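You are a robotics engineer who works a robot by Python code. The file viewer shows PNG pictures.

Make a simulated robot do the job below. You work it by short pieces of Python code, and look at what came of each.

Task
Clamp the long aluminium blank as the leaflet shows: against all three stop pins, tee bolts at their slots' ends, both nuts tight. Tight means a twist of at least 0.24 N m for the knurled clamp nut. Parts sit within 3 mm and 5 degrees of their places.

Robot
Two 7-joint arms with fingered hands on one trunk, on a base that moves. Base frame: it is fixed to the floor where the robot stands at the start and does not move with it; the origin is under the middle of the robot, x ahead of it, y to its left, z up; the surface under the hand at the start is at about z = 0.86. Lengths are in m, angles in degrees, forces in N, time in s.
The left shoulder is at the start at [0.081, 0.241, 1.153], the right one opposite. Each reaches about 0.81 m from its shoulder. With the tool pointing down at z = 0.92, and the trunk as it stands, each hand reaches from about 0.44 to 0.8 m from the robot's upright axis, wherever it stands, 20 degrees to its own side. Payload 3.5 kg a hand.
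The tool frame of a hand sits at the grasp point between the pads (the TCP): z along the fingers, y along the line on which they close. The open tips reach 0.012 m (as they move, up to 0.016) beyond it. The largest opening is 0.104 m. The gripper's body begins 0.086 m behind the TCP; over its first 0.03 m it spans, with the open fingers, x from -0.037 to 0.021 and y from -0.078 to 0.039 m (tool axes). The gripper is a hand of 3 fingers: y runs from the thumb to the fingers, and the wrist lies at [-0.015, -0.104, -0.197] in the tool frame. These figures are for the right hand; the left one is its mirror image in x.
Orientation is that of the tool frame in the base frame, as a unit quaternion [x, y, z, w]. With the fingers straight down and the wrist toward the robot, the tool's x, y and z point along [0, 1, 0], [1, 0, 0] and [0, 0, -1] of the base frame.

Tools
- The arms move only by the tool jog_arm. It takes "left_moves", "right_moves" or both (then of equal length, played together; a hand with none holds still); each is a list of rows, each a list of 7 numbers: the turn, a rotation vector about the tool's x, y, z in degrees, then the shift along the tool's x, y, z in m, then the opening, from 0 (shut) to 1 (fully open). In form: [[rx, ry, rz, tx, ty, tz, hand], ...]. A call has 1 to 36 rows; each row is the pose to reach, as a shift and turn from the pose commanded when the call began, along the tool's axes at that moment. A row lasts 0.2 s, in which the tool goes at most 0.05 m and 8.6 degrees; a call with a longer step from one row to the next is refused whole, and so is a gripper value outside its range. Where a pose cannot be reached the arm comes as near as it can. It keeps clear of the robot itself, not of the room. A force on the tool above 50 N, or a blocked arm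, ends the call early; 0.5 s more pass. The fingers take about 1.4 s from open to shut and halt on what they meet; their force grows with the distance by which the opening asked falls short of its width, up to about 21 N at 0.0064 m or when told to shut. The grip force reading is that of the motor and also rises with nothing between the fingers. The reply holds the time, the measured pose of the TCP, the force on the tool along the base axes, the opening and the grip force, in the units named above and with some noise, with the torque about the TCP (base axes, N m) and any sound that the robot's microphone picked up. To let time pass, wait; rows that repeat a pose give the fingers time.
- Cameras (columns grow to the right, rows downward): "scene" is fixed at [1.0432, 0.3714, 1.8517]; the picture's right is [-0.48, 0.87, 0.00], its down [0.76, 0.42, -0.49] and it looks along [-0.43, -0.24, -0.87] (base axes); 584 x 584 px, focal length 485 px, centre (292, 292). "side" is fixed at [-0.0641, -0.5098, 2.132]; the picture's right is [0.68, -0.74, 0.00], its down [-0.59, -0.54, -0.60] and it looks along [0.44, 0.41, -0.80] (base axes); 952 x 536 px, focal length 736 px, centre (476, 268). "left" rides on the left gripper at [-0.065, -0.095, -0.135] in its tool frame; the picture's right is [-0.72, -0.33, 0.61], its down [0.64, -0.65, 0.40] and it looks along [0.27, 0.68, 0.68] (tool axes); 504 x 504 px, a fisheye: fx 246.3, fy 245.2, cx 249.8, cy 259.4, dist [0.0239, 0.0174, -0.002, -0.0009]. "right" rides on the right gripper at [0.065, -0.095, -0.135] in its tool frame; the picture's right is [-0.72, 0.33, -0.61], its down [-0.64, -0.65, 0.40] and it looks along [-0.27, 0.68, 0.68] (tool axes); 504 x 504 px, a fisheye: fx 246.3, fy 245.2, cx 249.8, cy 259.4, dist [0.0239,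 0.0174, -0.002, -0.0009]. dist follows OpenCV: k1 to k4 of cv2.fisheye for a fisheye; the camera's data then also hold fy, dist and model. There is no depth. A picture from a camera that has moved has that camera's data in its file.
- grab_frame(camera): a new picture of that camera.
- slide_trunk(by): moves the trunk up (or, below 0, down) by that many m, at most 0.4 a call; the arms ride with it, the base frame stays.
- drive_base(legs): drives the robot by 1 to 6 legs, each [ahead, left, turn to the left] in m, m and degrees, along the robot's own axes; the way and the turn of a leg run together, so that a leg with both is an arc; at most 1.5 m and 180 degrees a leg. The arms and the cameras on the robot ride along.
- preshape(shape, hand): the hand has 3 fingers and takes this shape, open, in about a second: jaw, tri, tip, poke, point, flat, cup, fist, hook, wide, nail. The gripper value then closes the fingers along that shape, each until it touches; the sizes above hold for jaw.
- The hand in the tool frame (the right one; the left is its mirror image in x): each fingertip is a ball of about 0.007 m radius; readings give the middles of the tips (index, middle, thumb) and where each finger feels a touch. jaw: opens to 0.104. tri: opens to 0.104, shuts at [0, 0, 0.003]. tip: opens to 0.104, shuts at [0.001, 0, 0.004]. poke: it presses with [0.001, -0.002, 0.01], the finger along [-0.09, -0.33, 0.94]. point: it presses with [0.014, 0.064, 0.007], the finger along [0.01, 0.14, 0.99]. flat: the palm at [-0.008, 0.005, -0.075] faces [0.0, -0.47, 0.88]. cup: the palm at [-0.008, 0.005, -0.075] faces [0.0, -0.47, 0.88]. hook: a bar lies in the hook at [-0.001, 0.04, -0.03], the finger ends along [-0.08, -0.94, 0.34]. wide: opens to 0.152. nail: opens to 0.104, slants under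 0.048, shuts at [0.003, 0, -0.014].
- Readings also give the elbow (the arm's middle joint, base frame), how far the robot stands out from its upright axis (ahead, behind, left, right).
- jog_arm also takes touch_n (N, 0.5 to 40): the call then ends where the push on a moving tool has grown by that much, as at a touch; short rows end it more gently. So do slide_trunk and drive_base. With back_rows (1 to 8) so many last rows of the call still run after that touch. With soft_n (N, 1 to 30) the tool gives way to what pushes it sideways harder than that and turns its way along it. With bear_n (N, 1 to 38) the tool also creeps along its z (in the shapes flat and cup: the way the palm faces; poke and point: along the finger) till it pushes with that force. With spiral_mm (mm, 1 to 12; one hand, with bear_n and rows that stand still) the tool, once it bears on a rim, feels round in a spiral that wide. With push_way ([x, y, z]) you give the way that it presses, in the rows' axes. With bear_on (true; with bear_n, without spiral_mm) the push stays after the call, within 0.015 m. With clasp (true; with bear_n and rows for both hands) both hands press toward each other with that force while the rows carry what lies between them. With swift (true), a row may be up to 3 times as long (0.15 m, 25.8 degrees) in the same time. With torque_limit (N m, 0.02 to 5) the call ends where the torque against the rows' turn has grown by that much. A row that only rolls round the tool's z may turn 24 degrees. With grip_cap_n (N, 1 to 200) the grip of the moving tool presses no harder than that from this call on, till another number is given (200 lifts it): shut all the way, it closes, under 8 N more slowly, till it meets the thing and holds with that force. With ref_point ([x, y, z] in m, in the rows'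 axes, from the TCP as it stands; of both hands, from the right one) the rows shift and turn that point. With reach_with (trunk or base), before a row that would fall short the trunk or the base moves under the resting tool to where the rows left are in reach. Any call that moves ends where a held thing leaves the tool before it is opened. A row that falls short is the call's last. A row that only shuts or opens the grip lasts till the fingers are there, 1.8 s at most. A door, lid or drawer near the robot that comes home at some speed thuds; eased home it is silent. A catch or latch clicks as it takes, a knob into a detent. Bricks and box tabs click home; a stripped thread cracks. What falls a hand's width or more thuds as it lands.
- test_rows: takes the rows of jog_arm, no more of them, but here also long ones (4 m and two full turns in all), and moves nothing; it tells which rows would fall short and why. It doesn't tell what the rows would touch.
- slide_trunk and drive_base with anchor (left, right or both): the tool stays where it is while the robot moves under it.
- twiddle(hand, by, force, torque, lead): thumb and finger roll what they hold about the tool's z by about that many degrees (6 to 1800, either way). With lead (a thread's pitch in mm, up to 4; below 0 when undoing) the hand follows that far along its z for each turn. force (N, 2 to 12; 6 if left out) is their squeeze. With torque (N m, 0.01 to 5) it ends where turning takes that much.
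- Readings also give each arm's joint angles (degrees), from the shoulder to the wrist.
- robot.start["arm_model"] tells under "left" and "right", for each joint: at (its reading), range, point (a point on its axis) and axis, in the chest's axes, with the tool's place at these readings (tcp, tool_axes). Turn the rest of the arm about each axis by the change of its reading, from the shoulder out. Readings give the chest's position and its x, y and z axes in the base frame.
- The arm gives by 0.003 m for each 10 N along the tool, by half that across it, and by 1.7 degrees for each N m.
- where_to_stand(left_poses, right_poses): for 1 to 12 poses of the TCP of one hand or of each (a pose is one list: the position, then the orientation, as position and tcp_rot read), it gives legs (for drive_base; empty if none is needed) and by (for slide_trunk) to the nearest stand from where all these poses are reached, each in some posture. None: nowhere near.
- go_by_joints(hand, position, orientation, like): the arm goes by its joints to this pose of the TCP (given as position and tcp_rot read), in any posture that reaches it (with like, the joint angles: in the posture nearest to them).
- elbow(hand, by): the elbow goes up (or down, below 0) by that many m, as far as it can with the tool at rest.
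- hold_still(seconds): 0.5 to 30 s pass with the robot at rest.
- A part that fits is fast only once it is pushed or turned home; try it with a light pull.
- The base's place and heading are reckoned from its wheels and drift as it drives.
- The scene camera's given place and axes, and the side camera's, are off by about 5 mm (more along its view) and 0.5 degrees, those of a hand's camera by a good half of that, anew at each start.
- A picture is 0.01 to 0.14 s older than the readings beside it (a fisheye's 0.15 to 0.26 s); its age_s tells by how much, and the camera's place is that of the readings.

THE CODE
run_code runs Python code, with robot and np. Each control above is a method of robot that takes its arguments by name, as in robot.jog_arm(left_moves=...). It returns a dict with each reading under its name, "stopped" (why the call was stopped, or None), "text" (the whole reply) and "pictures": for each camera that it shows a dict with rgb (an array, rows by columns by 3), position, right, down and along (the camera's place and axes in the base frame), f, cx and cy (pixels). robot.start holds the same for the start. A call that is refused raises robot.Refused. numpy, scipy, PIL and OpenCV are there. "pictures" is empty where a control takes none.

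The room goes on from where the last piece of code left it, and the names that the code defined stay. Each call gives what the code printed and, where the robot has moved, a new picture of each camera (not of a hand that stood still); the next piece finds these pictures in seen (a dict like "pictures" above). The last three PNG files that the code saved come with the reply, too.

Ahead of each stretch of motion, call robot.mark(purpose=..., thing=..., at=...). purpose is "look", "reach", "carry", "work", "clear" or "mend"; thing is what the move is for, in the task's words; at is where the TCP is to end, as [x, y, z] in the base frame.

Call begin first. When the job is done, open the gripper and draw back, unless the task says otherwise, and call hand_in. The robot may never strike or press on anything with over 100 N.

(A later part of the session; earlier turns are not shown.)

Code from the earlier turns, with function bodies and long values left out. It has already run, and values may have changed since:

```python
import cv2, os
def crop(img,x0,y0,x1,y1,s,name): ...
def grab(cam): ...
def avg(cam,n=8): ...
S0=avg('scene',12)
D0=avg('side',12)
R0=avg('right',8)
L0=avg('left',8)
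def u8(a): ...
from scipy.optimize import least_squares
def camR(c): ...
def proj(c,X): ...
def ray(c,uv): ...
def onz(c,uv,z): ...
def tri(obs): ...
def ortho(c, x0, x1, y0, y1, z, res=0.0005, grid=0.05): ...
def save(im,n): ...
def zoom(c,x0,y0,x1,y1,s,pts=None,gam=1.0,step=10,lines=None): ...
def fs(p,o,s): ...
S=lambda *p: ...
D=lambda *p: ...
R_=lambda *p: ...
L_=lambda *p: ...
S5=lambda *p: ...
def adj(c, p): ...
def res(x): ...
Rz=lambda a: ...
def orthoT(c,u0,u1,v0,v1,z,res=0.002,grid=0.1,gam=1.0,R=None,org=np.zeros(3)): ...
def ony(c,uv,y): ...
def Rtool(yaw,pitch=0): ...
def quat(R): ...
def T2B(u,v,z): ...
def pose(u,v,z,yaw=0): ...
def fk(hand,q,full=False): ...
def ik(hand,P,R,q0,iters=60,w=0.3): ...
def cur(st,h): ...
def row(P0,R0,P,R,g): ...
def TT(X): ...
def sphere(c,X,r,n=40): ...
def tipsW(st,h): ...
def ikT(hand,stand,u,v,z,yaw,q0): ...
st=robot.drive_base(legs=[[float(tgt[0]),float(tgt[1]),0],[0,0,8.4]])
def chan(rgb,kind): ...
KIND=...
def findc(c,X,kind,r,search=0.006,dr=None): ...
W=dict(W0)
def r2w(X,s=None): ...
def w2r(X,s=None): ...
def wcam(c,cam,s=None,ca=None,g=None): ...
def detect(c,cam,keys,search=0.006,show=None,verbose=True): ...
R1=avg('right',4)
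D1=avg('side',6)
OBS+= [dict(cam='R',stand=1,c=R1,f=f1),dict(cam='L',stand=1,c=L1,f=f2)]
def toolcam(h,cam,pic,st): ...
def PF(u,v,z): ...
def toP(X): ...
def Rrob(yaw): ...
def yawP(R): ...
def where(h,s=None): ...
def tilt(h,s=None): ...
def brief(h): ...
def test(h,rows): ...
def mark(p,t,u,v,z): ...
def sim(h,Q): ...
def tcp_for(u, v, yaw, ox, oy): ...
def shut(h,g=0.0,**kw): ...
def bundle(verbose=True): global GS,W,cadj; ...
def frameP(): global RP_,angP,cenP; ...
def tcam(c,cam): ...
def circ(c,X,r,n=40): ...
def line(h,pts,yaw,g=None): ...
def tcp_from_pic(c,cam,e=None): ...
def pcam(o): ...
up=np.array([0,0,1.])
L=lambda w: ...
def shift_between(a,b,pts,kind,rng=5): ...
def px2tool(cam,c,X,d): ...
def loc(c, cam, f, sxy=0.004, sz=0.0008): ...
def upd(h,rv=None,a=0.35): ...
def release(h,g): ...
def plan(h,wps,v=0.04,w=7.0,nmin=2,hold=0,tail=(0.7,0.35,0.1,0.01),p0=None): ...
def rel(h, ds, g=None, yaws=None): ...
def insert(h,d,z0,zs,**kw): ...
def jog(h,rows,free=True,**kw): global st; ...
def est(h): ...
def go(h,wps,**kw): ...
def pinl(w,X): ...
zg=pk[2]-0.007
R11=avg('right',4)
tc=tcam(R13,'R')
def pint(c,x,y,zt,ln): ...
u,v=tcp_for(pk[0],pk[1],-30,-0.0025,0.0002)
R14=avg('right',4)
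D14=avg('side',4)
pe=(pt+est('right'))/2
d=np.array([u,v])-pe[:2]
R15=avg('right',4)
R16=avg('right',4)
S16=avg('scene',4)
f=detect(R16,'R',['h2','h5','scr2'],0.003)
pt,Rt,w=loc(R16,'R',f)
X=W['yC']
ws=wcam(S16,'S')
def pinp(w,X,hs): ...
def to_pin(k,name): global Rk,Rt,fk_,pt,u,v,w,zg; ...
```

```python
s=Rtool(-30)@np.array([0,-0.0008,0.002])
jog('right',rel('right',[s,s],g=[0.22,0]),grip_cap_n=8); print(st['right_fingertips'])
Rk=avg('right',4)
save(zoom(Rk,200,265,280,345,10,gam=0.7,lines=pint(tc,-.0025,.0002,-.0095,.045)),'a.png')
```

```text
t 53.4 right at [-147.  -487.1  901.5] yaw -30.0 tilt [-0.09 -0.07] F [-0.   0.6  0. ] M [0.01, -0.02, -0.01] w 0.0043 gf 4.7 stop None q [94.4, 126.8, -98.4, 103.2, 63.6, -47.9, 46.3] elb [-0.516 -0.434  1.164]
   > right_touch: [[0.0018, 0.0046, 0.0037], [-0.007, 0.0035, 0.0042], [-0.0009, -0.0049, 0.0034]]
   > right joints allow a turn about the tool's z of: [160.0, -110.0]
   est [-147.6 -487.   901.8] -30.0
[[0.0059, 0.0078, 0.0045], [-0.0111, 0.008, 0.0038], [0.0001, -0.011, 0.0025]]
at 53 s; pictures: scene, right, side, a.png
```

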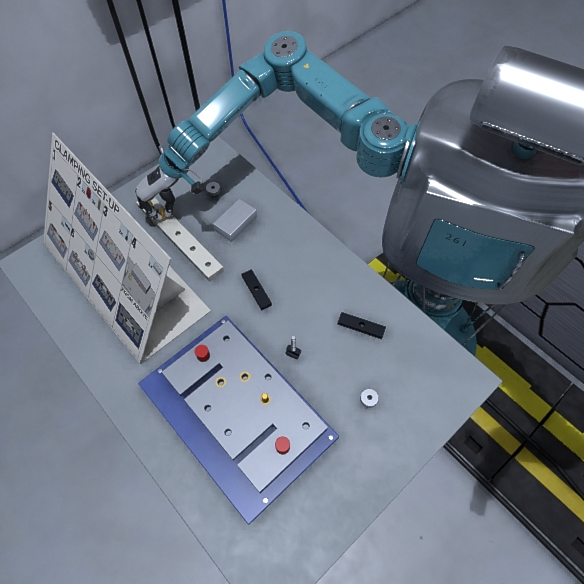

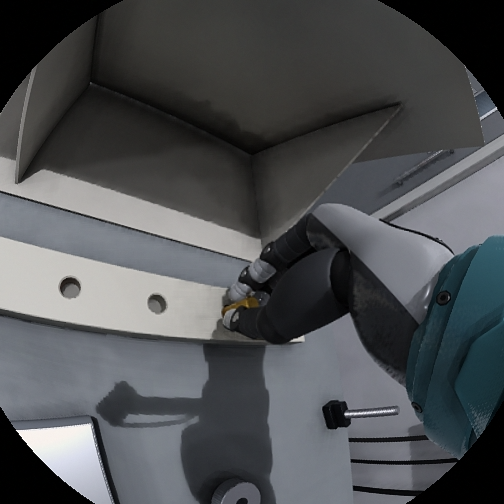

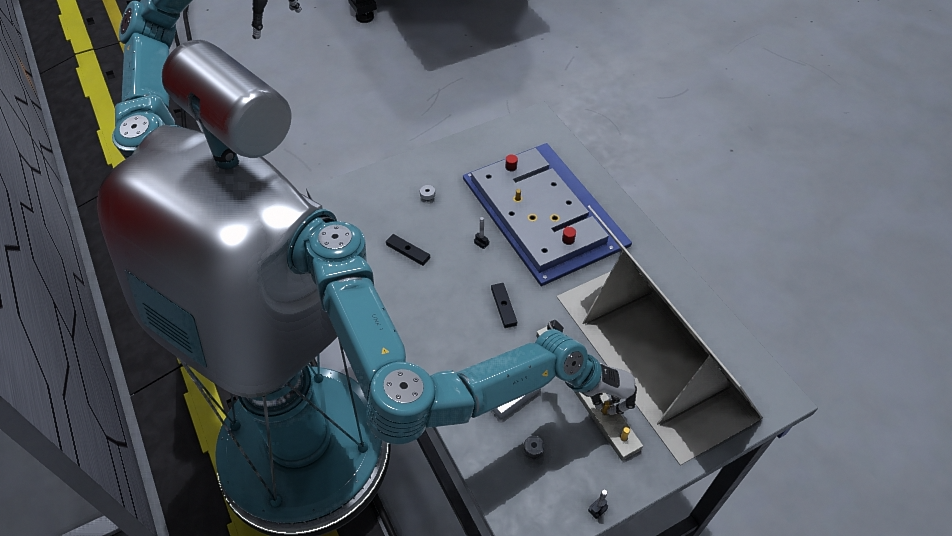

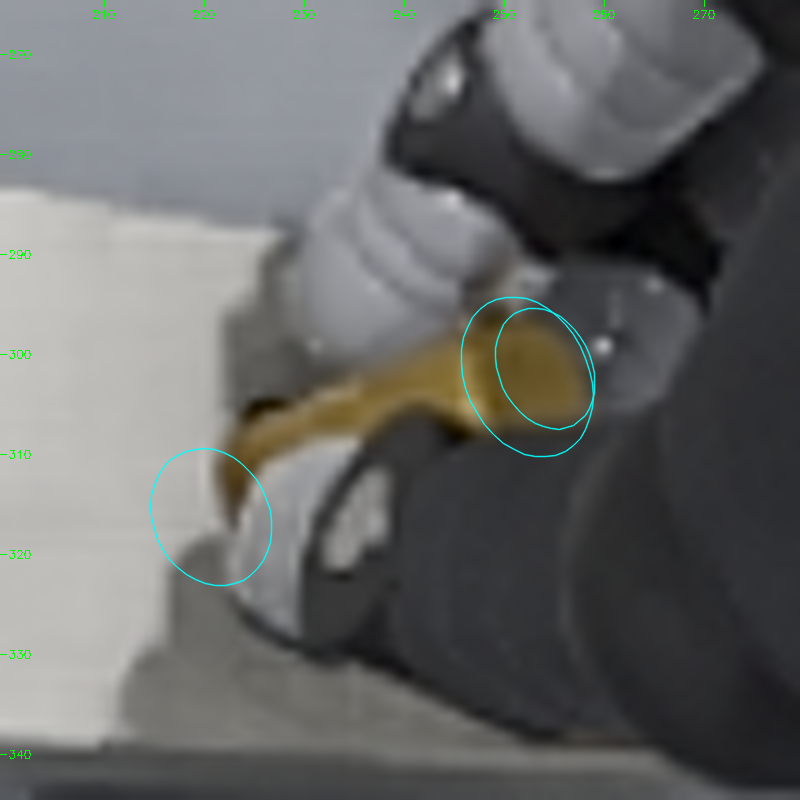

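```python
def carry_pin(k,name,via):
    global u,v,Rk,f,pt,Rt,w
    pg=est('right'); pk=toP(W[k]); u,v=tcp_for(pk[0],pk[1],-30,-0.0025,0.0002)
    mark('carry',name,u,v,0.917)
    pre=[(0,0,0.001),(0,0,0.005),(0,0,0.012),(0,0,0.022)]
    r0=rel('right',pre)
    p1=pg+[0,0,0.022]
    rows,Q=plan('right',[(pg[0]+0.003,pg[1]+0.02,0.945,-30,0)]+via+[(u,v,0.945,-30,0)],p0=p1,hold=2)
    base=np.array(r0[-1]); rows=r0+[list(r[:3])+list(np.array(r[3:6])+base[3:6])+[0] for r in rows]
    assert test('right',rows); jog('right',rows,grip_cap_n=8); print(u,v,st['right_fingertips'])
    Rk=avg('right',4)
    f=detect(Rk,'R',[k,'h1','h2','h3','h4','h5'],0.003,'b.png')
    save(zoom(Rk,195,275,275,345,10,gam=0.7,lines=pint(tc,-.0025,.0002,-.0095,.045)),'a.png')
carry_pin('yB','second stop pin',[(-0.135,-0.37,0.965,-30,0),(-0.095,-0.19,0.975,-30,0),(-0.055,-0.07,0.966,-30,0)])
```

```text
22 rows: every row is in reach
t 58.0 right at [-34.5 -30.1 945. ] yaw -30.0 tilt [-0.09 -0.07] F [ 0.3  0.  -0.3] M [0.04, 0.0, 0.0] w 0.0029 gf 5.4 stop None q [90.6, 56.4, -78.8, 107.6, 49.7, -104.4, 101.4] elb [-0.221 -0.255  1.122]
   > left_mean force: [0.08, 0.05, 0.24]
   > right_mean force: [-0.03, 0.26, -0.33]
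   > right_touch: [[0.0022, 0.0056, 0.0028], [-0.0069, 0.0055, 0.0038], [-0.0009, -0.0051, 0.0038]]
   > right joints allow a turn about the tool's z of: [100.0, -230.0]
   est [-34.1 -29.9 945. ] -30.0
-0.03368873971123486 -0.029733399102322755 [[0.0057, 0.0076, 0.0035], [-0.0112, 0.0074, 0.004], [0.0001, -0.0114, 0.0031]]
yB [-0.0431 -1.1228] 3.6 [213.9 317.9]
h1 [ 0.2399 -0.7106] 5.2 [288.7 346.6]
h2 [-0.2369 -0.08  ] 3.9 [178.2 356.8]
h3 [0.3636 0.0172] 4.8 [ 10.1 318.2]
h4 [-0.7721 -0.6829] 5.7 [211.2 228.5]
h5 [-0.4695 -1.2667] 6.1 [153.3 209.7]
at 58 s; pictures: scene, right, side, b.png, a.png
```

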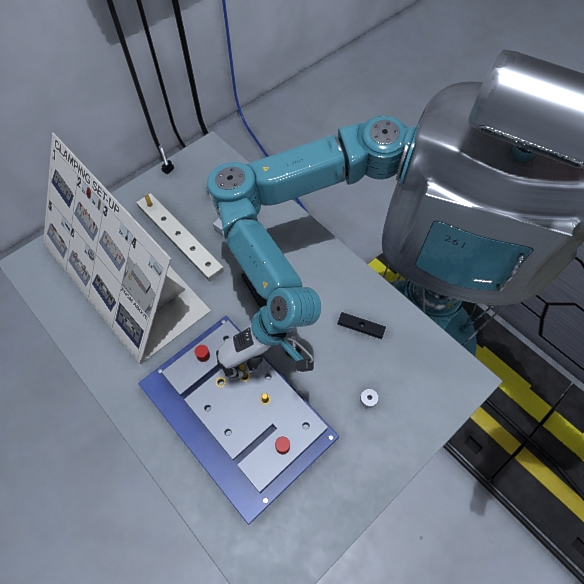

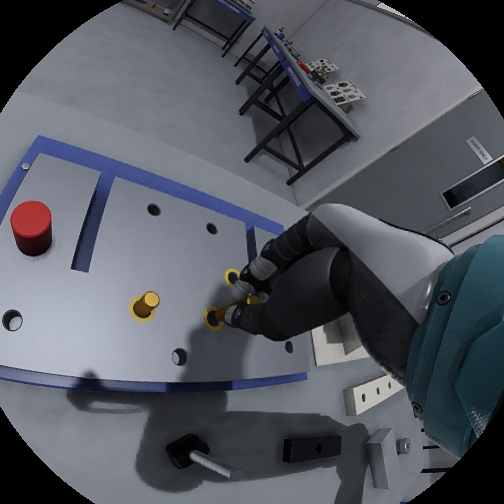

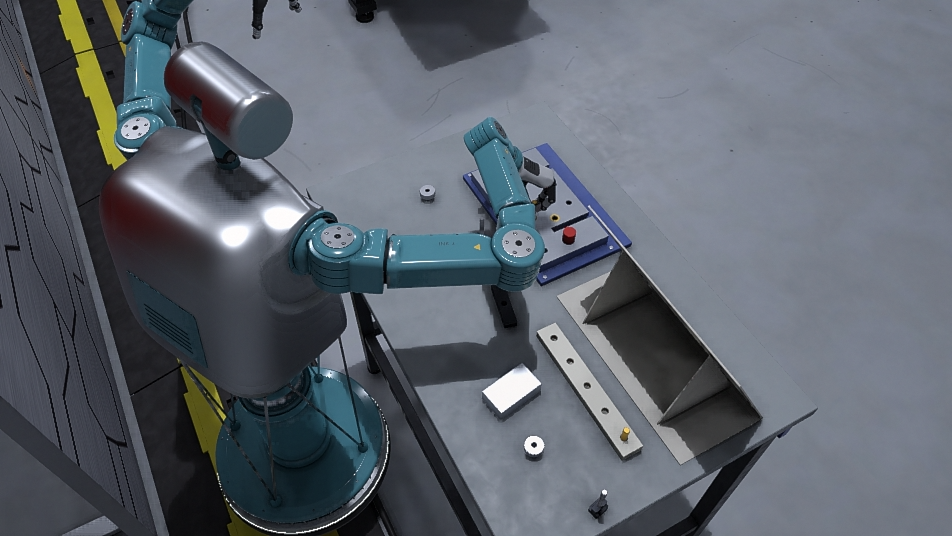

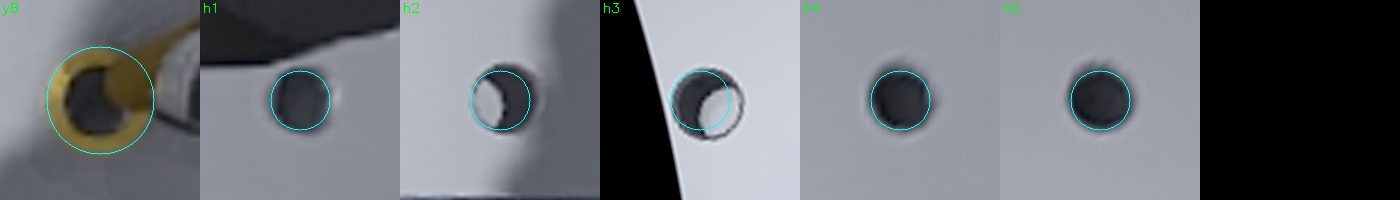

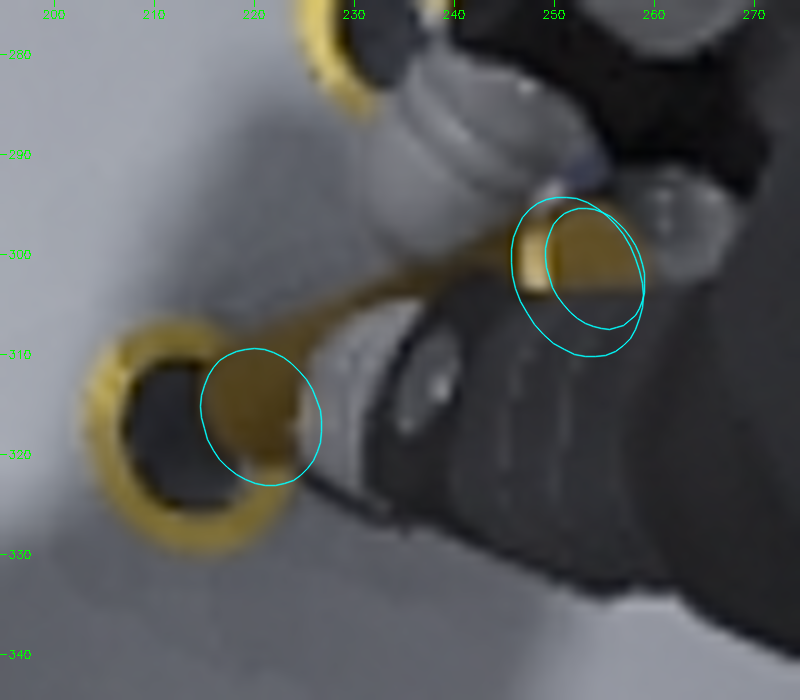

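```python
OBS.append(dict(cam='R',stand=1,c=Rk,f={k:f[k] for k in ['yB','h1','h4','h5']}))
insert('right',(0.0003,0.0003),est('right')[2],[0.941,0.938,0.9355,0.933,0.930,0.927,0.924,0.9215,0.919,0.917,0.915,0.913,0.9115],touch_n=3,grip_cap_n=8)
```

```text
t 61.0 right at [-34.5 -29.4 916.4] yaw -30.0 tilt [-0.09 -0.07] F [ 0.1 -0.2  0.3] M [0.01, -0.01, 0.0] w 0.0041 gf 6.5 stop stopped in row 12 (right hand): the force on the tool changed by as much as was asked; the commanded pose now lies on the row's line, as far along as the tool got q [87.2, 56.2, -79.7, 107.1, 47.1, -101.7, 103.0] elb [-0.221 -0.254  1.112]
   > right_touch: [[0.0022, 0.0046, 0.0029], [-0.0069, 0.0052, 0.0033], [-0.0018, -0.0043, 0.0029]]
   > right joints allow a turn about the tool's z of: [110.0, -230.0]
   > stopped in row 12 (right hand): the force on the tool changed by as much as was asked; the commanded pose now lies on the row's line, as far along as the tool got
   est [-34.1 -29.5 916.4] -30.0
at 61 s; pictures: scene, right, side
```

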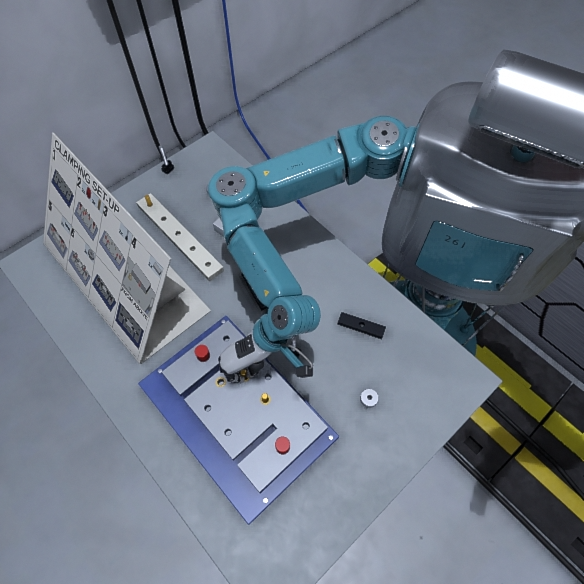

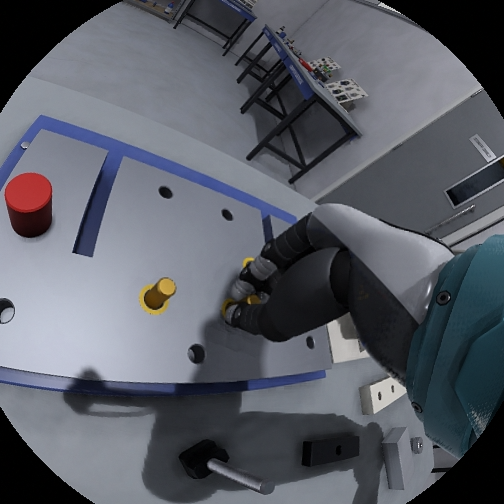

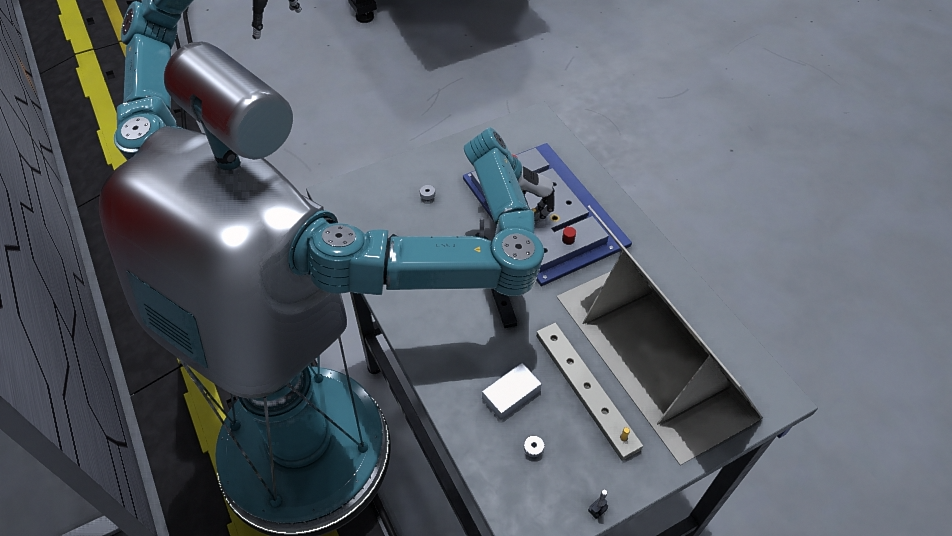

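```python
mark('clear','second stop pin',-0.034,-0.03,0.945)
release('right',0.24)
W['rk4']=W['pin2'].copy(); W['rk4'][2]=W['rk2'][2]
OBS[0]['f'].update(detect(avg('scene',3),'S',['rk4'],0.003)); OBS[1]['f'].update(detect(avg('side',3),'D',['rk4'],0.003)); bundle(False)
for k in ['rk1','rk2','rk3','rk4','pin3']: print(k,toP(W[k])*1000)
to_pin('pin3','third stop pin')
```

```text
t 62.4 right at [-34.5 -29.3 916.2] yaw -30.0 tilt [-0.09 -0.07] F [-0.3 -0.  -0.2] M [0.01, 0.0, 0.02] w 0.0241 gf 0.1 stop None q [87.1, 56.2, -79.8, 107.1, 47.1, -101.7, 103.0] elb [-0.221 -0.254  1.112]
   > left_mean force: [-0.03, -0.2, -0.01]
   > right_mean force: [-0.38, 0.07, 0.17]
   > right joints allow a turn about the tool's z of: [110.0, -230.0]
   est [-34.2 -29.5 916.3] -30.0
rk4 [ 0.4146 -0.9155] 7.7 [163.2 218.3]
rk4 [ 0.1279 -0.379 ] 7.7 [604.5 410.6]
rk1 [-149.5395 -310.0884  878.7982]
rk2 [-149.1902 -369.7998  878.6073]
rk3 [-149.2253 -430.1742  878.882 ]
rk4 [-148.9039 -489.9006  878.8309]
pin3 [-148.518  -549.0026  909.5456]
21 rows: every row is in reach
t 66.7 right at [-147.2 -547.1  904.3] yaw -30.0 tilt [-0.02 -0.16] F [ 0.2 -0.3 -0.3] M [0.0, 0.01, 0.01] w 0.024 gf 0.1 stop None q [92.1, 125.2, -97.3, 89.2, 76.9, -42.4, 29.9] elb [-0.507 -0.435  1.166]
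   > right joints allow a turn about the tool's z of: [130.0, -70.0]
   est [-147.4 -547.   903.5] -30.0
rk3 [-0.8325 -1.442 ] 7.6 [ 68.4 287.9]
rk4 [-0.8331 -1.2839] 7.1 [155.2 304.1]
loc shift mm [0.7 1.4 0.2] res 0.06
[-0.1467 -0.5481  0.9037] pin in tool [-0.0017 -0.0011 -0.0058]
top seen in tool [-0.0021 -0.0012 -0.0068] 2.7218482
at 67 s; pictures: scene, right, side, a.png
```

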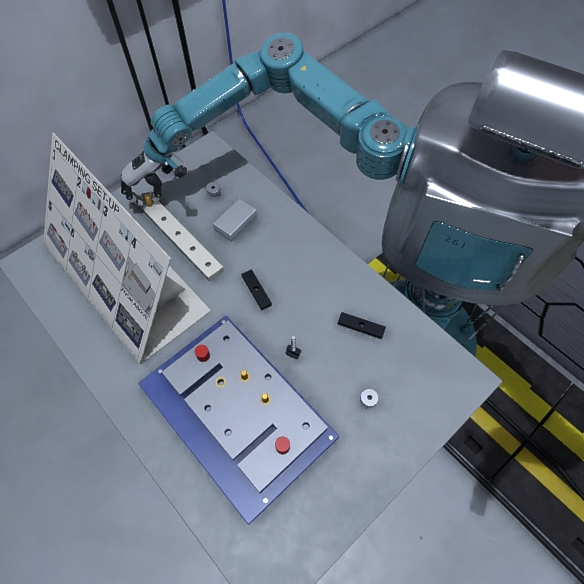

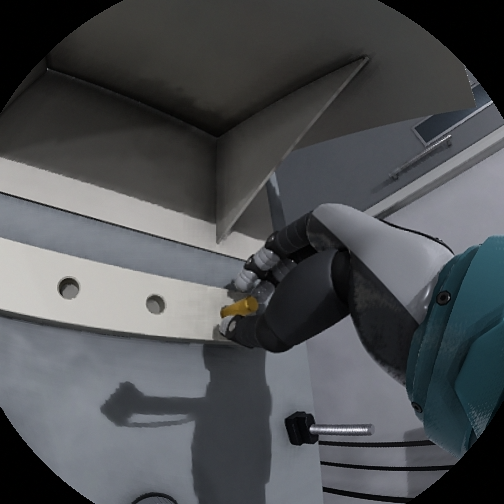

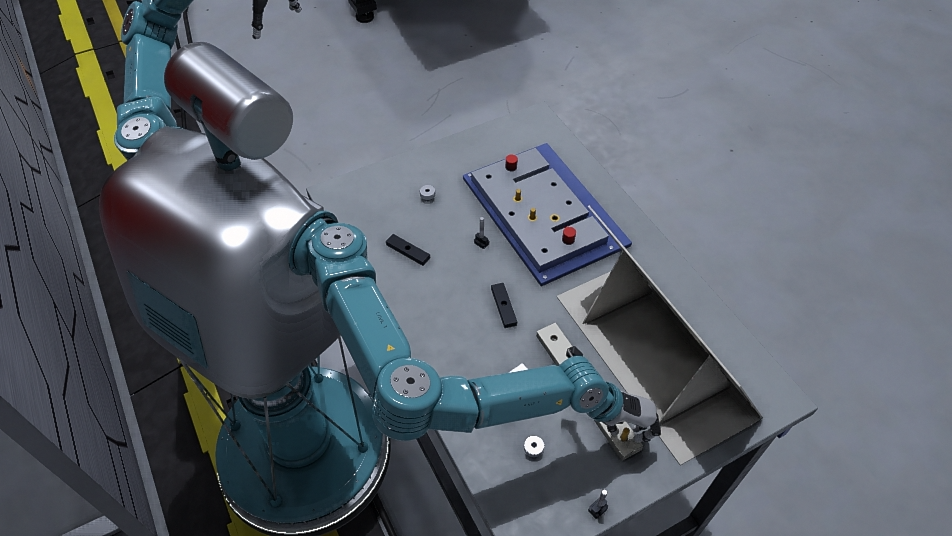

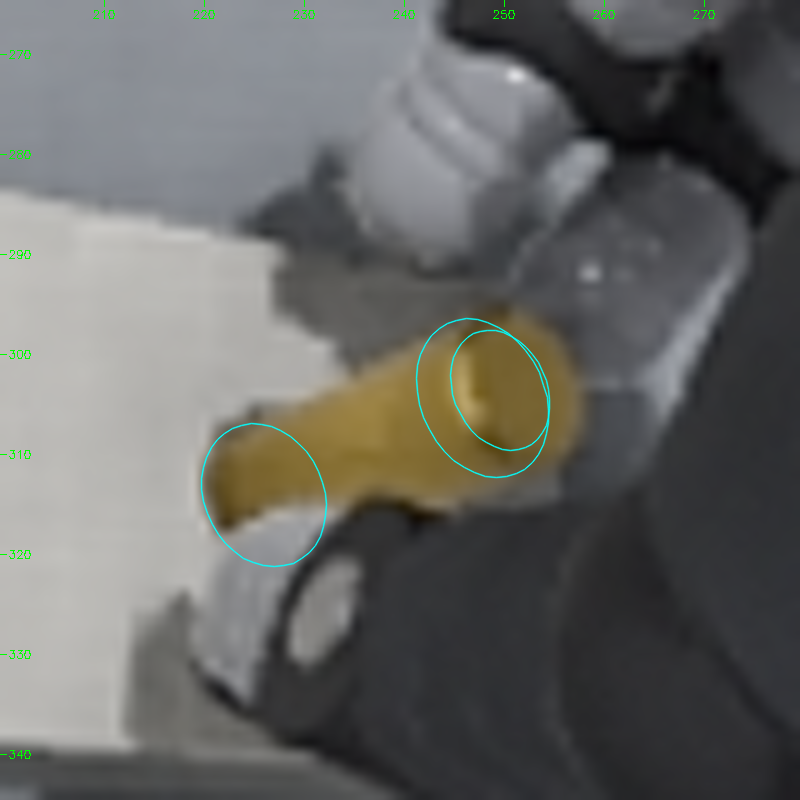

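```python
Rb3=Rk; fb3=dict(fk_); OBS.append(dict(cam='R',stand=1,c=Rk,f=fb3))
s=Rtool(-30)@np.array([0,-0.0007,0.0008])
jog('right',rel('right',[s,s],g=[0.22,0]),grip_cap_n=8); print(st['right_fingertips'])
Rb4=avg('right',4)
assert len(st.get('right_touch',[]))==3 and min(t[1] for t in st['right_fingertips'][:2])>0.005
carry_pin('yA','third stop pin',[(-0.135,-0.39,0.967,-30,0),(-0.095,-0.19,0.977,-30,0),(-0.025,-0.08,0.975,-30,0),(0.005,-0.056,0.96,-30,0)])
```

```text
t 68.2 right at [-147.9 -546.2  903.2] yaw -30.0 tilt [-0.09 -0.07] F [ 0.  -0.6  0.6] M [-0.02, 0.03, 0.02] w 0.0048 gf 5.1 stop None q [92.0, 125.3, -97.4, 89.5, 76.6, -42.3, 30.3] elb [-0.507 -0.433  1.165]
   > right_touch: [[0.0021, 0.0045, 0.0038], [-0.0066, 0.0037, 0.0033], [-0.0001, -0.0063, 0.0039]]
   > right joints allow a turn about the tool's z of: [130.0, -70.0]
   est [-147.9 -546.5  902.9] -30.0
[[0.0054, 0.0081, 0.004], [-0.0108, 0.0067, 0.0042], [0.0003, -0.0123, 0.003]]
24 rows: every row is in reach
t 73.3 right at [  9.7 -54.8 944.2] yaw -30.0 tilt [-0.09 -0.07] F [ 0.4 -0.1 -0.1] M [0.01, 0.0, -0.03] w 0.0031 gf 5.7 stop None q [88.5, 57.3, -75.2, 98.5, 47.3, -99.1, 92.3] elb [-0.22  -0.262  1.116]
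   > left_mean force: [0.03, -0.3, -0.11]
   > right_mean force: [-0.08, 0.12, -0.44]
   > right_touch: [[0.0023, 0.0047, 0.0037], [-0.0081, 0.0037, 0.0043], [-0.0004, -0.0048, 0.0036]]
   > right joints allow a turn about the tool's z of: [90.0, -160.0]
   est [  9.6 -54.3 944.6] -30.0
0.009482641998543134 -0.05366771990520383 [[0.0054, 0.0081, 0.004], [-0.0122, 0.006, 0.0042], [0.0001, -0.0107, 0.002]]
yA [-1.3111 -0.3371] 3.4 [214.8 318.9]
h1 [-1.3596 -0.0368] 5.4 [277.9 390.1]
h2 [-2.7766 -1.6234] 2.9 [152.8 417.4]
h3 [ 0.4644 -1.5319] 0.0 [-30.9 378.6]
h4 [-1.7706 -0.07  ] 6.1 [189.4 260.7]
h5 [ 0.2061 -0.1415] 5.4 [120.4 241.2]
at 73 s; pictures: scene, right, side, b.png, a.png
```

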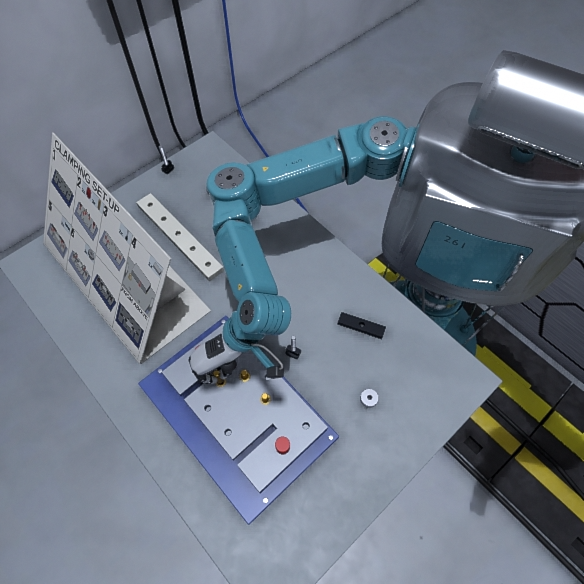

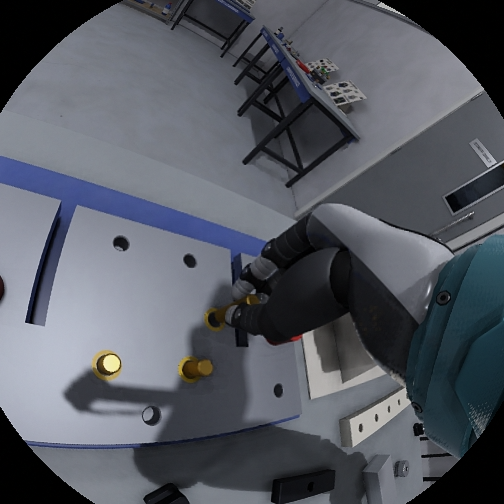

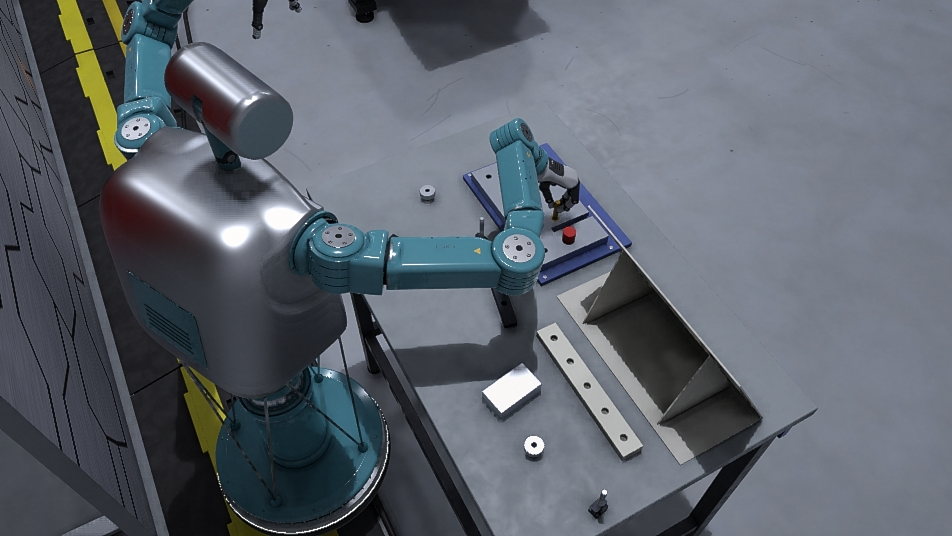

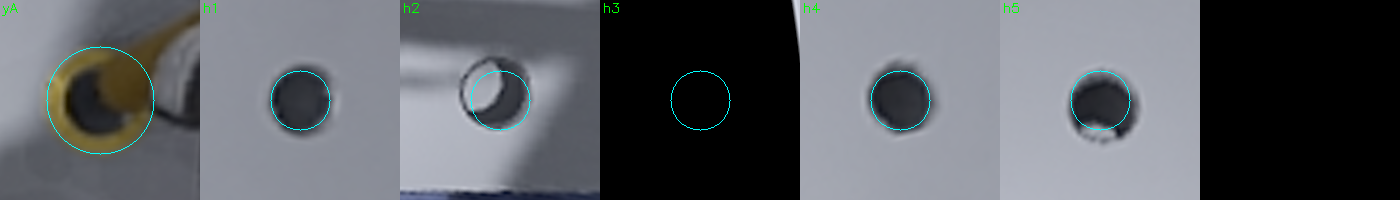

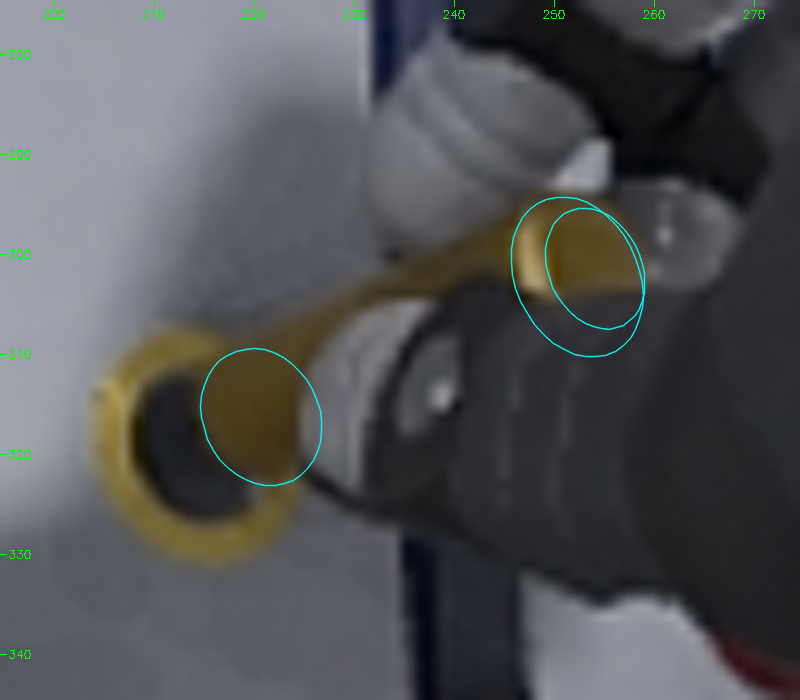

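```python
OBS.append(dict(cam='R',stand=1,c=Rk,f={k:f[k] for k in ['yA','h1','h4']}))
insert('right',(-0.0002,-0.0004),est('right')[2],[0.941,0.938,0.9355,0.933,0.930,0.927,0.924,0.9215,0.919,0.917,0.915,0.913,0.9115],touch_n=3,grip_cap_n=8)
bundle()
Rp=avg('right',4)
def oc(c): return pcam([o for o in OBS if o['c'] is c][0])
PO=np.array([cenP[0],cenP[1],0])
def oP(w,u,v,z,half=0.035,res=0.00015,gam=0.5,grid=0.01): return orthoT(w,u-half,u+half,v-half,v+half,z,res,grid,gam,R=RP_,org=np.array([cenP[0],cenP[1],0]))[:int(2*half/res)-1,:int(2*half/res)-1]
print(toP(W['boltR']),toP(W['boltL']))
bR=toP(W['boltR']); bL=toP(W['boltL'])
row1=[oP(w,bR[0],bR[1],0.885) for w in (oc(Rb3),oc(R11),wcam(D1,'D'),oc(R0))]
row2=[oP(w,bL[0],bL[1],0.885) for w in (oc(OBS[-2]['c']) if False else oc([o for o in OBS if 'yB' in o['f']][-1]['c']),oc(R16),oc(R1),wcam(S0,'S'))]
save(np.vstack([np.hstack(row1),np.hstack(row2)]),'a.png')
```

```text
t 76.4 right at [  9.1 -53.1 917.4] yaw -30.0 tilt [-0.02 -0.16] F [-0.8 -0.5  1.1] M [-0.01, 0.01, -0.01] w 0.0039 gf 6.9 stop stopped in row 13 (right hand): the force on the tool changed by as much as was asked; the commanded pose now lies on the row's line, as far along as the tool got q [85.2, 57.0, -75.8, 98.1, 45.2, -96.5, 94.1] elb [-0.223 -0.261  1.104]
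   > right_touch: [[0.002, 0.0053, 0.0023], [-0.0085, 0.0037, 0.004], [-0.0007, -0.0049, 0.0028]]
   > right joints allow a turn about the tool's z of: [90.0, -150.0]
   > stopped in row 13 (right hand): the force on the tool changed by as much as was asked; the commanded pose now lies on the row's line, as far along as the tool got
   est [  9.3 -54.2 917.4] -30.0
rms px [0.13, 0.13, 0.17, 0.11, 0.14, 0.11, 0.18, 0.14, 0.05, 0.06, 0.11, 0.05, 0.08, 0.07, 0.08, 0.17, 0.19, 0.08, 0.04, 0.08]
R [-0.0005  0.0019 -0.0045  0.0012 -0.0011 -0.005 ] L [ 0.0019  0.0012  0.0004 -0.0006  0.0013  0.0042] {0: array([0., 0., 0.]), 1: array([0.0011, 0.0045, 0.0061])} -18.737189046145893 [0.8441 0.1462 0.8995]
pic errs mm [array([0.1, 1. , 0.7, 0.4, 0. , 0.8]), array([-0.5, -0.1, -0.6, -0. ,  0.6, -0.3]), array([-0.5, -0.4, -0.2, -0.3,  0.5, -0.3]), array([-0.1, -1. ,  0.1, -1. ,  0.1, -0.2])]
[-0.2579 -0.6329  0.9417] [-0.1536 -0.0156  0.9438]
at 76 s; pictures: scene, right, side, a.png
```

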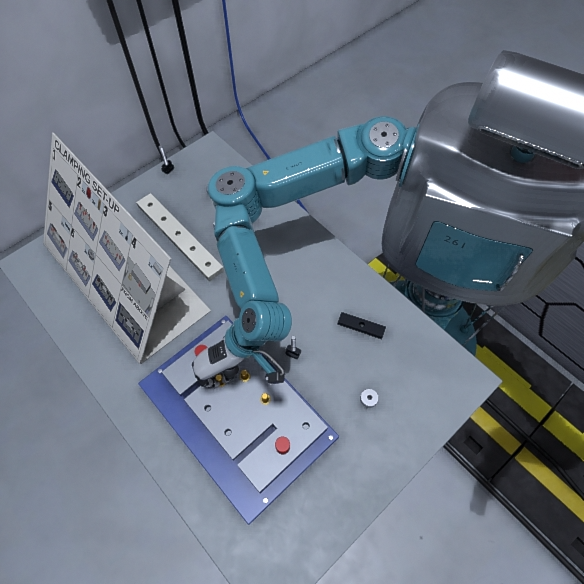

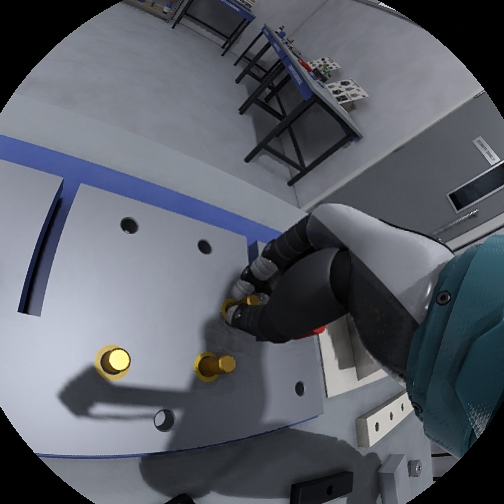

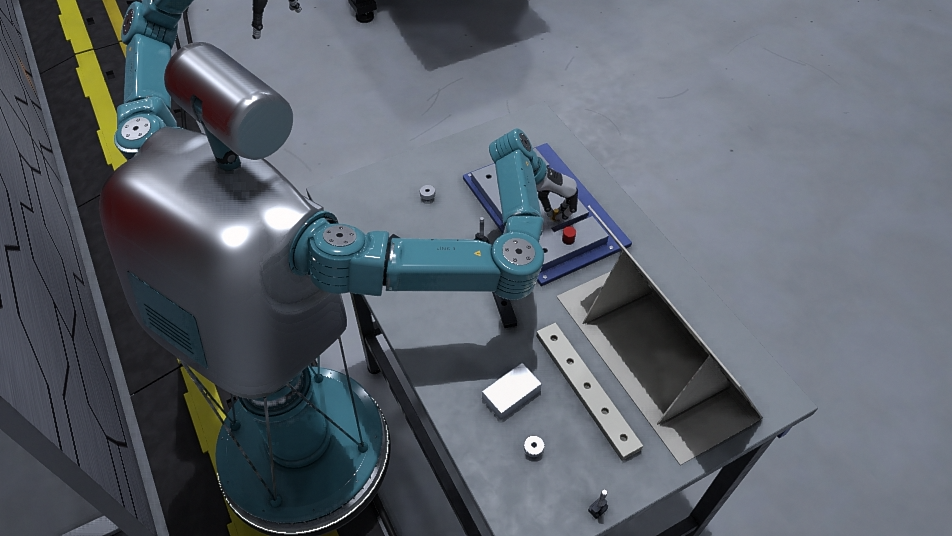

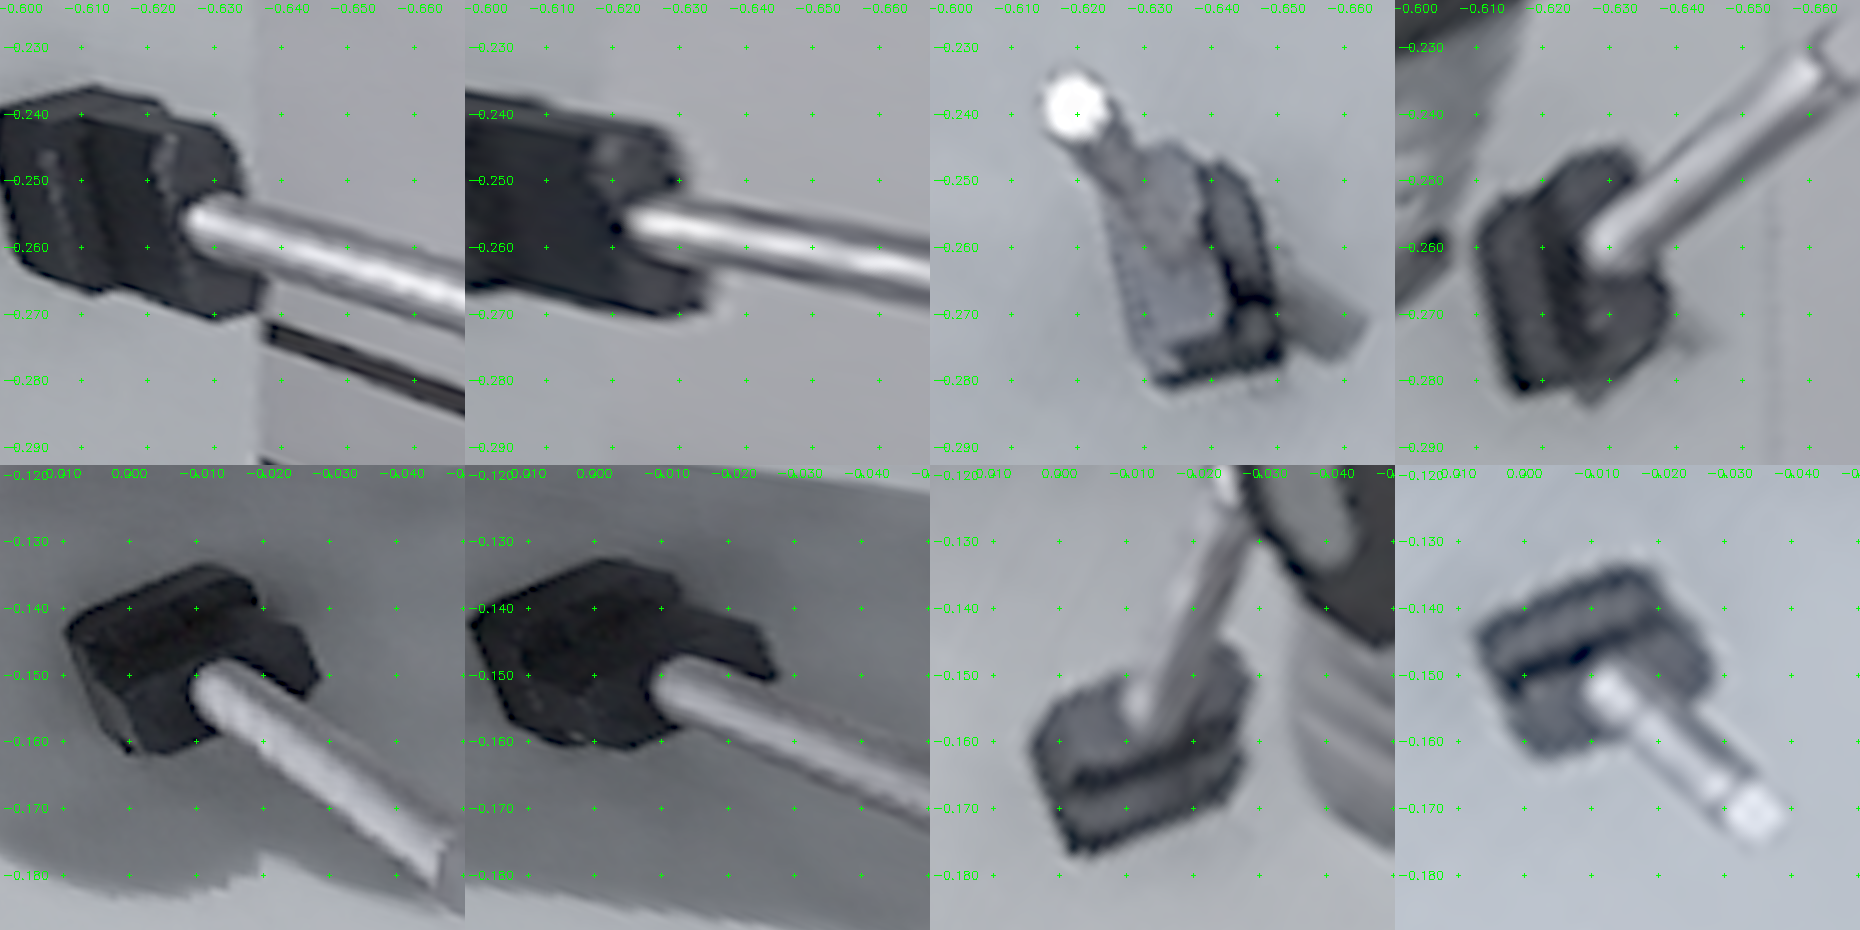

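```python
from scipy.spatial import ConvexHull
def boltparts(Lb,Wf,hf,Wn,hn,ch):
    def prism(Wd,z0,z1,c,cw):
        pts=[(sx*(Lb/2-a),sy*(Wd/2-b)) for sx in(-1,1) for sy in(-1,1) for a,b in((c,0),(0,cw))]
        return np.array([(x,y,z) for x,y in pts for z in(z0,z1)])
    return [prism(Wf,0,hf,ch,ch*.7),prism(Wn,hf,hn,ch,ch*.7)]
def studpts(r,z0,z1):
    t=np.linspace(0,2*np.pi,16,endpoint=False); return np.array([(r*np.cos(a),r*np.sin(a),z) for a in t for z in(z0,z1)])
def hullmask(uv,x0,y0,Wd,Hd):
    h=ConvexHull(uv); gx,gy=np.meshgrid(np.arange(x0,x0+Wd),np.arange(y0,y0+Hd))
    d=(h.equations[:,0,None,None]*gx+h.equations[:,1,None,None]*gy+h.equations[:,2,None,None]).max(0); return d
def place(pts,u,v,z,yaw): return (pts@Rz(yaw).T+[u,v,0])@RP_.T+[cenP[0],cenP[1],z]
class BV:
    def __init__(s,w,u,v,z0=0.862,lo=None):
        s.w=w; uv=proj(w,place(studpts(0.024,0,0.026),u,v,z0,0)); s.x0,s.y0=np.floor(uv.min(0)).astype(int); s.W,s.H=(np.ceil(uv.max(0)).astype(int)-[s.x0,s.y0])
        s.H=min(s.H,w['rgb'].shape[0]-s.y0)
        I=w['rgb'].mean(-1)[s.y0:s.y0+s.H,s.x0:s.x0+s.W]; bg=np.percentile(I,65); s.I=np.clip((0.85*bg-I)/(0.85*bg-0.5*bg),0,1)
    def res(s,parts,u,v,z,yaw):
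        d=np.min([hullmask(proj(s.w,place(p,u,v,z,yaw)),s.x0,s.y0,s.W,s.H) for p in parts],0)
        ds=hullmask(proj(s.w,place(studpts(0.0055,0.02,0.085),u,v,z,0)),s.x0,s.y0,s.W,s.H)
        return ((np.clip(0.5-d/1.2,0,1)-s.I)*np.clip(ds-0.3,0,1)*(d>-2.0)).ravel()
cB=[o for o in OBS if 'yB' in o['f']][-1]['c']
vR=[BV(w,bR[0],bR[1]) for w in (oc(Rb3),oc(R11),oc(R0),wcam(S0,'S'))]
vL=[BV(w,bL[0],bL[1]) for w in (oc(cB),oc(R16),oc(R14),oc(R1),wcam(S0,'S'),wcam(D0,'D'),oc(R0),oc(L0))]
def resb(x):
    parts=boltparts(*x[:6]*1e-3)
    return np.concatenate([b.res(parts,x[7]*1e-3,x[8]*1e-3,x[6]*1e-3,x[9]) for b in vR]+[b.res(parts,x[10]*1e-3,x[11]*1e-3,x[13]*1e-3,x[12]) for b in vL])
x0=np.array([28,22,8,13,22,3,861,bR[0]*1e3,bR[1]*1e3,11.3,bL[0]*1e3,bL[1]*1e3,114,862])
sb=least_squares(resb,x0,diff_step=None,jac='3-point',max_nfev=40); xb=sb.x; print(xb.round(2),sb.cost)
def outl(w,parts,u,v,z,yaw):
    L=[]
    for p in parts:
        uv=proj(w,place(p,u,v,z,yaw)); h=ConvexHull(uv); L.append(uv[np.r_[h.vertices,h.vertices[0]]])
    return L
parts=boltparts(*xb[:6]*1e-3)+[studpts(.005,xb[4]*1e-3,0.081)]
T=[]
for vs,a in ((vR,(xb[7]*1e-3,xb[8]*1e-3,xb[6]*1e-3,xb[9])),(vL,(xb[10]*1e-3,xb[11]*1e-3,xb[13]*1e-3,xb[12]))):
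    for b in vs:
        n=max(b.W,b.H); T.append(cv2.resize(zoom(np.pad(b.w['rgb'],((0,40),(0,0),(0,0))),b.x0,b.y0,b.x0+n,b.y0+n,12,gam=0.5,lines=outl(b.w,parts,*a)),(440,440),interpolation=cv2.INTER_AREA))
save(np.vstack([np.hstack(T[i:i+4]) for i in (0,4,8)]),'a.png')
```

```text
[  30.34   22.65   10.99   13.41   22.51    3.42  858.61 -257.86 -634.13   13.67 -153.09  -15.3   112.57  859.34] 159.571550236985
at 76 s; pictures: a.png
```

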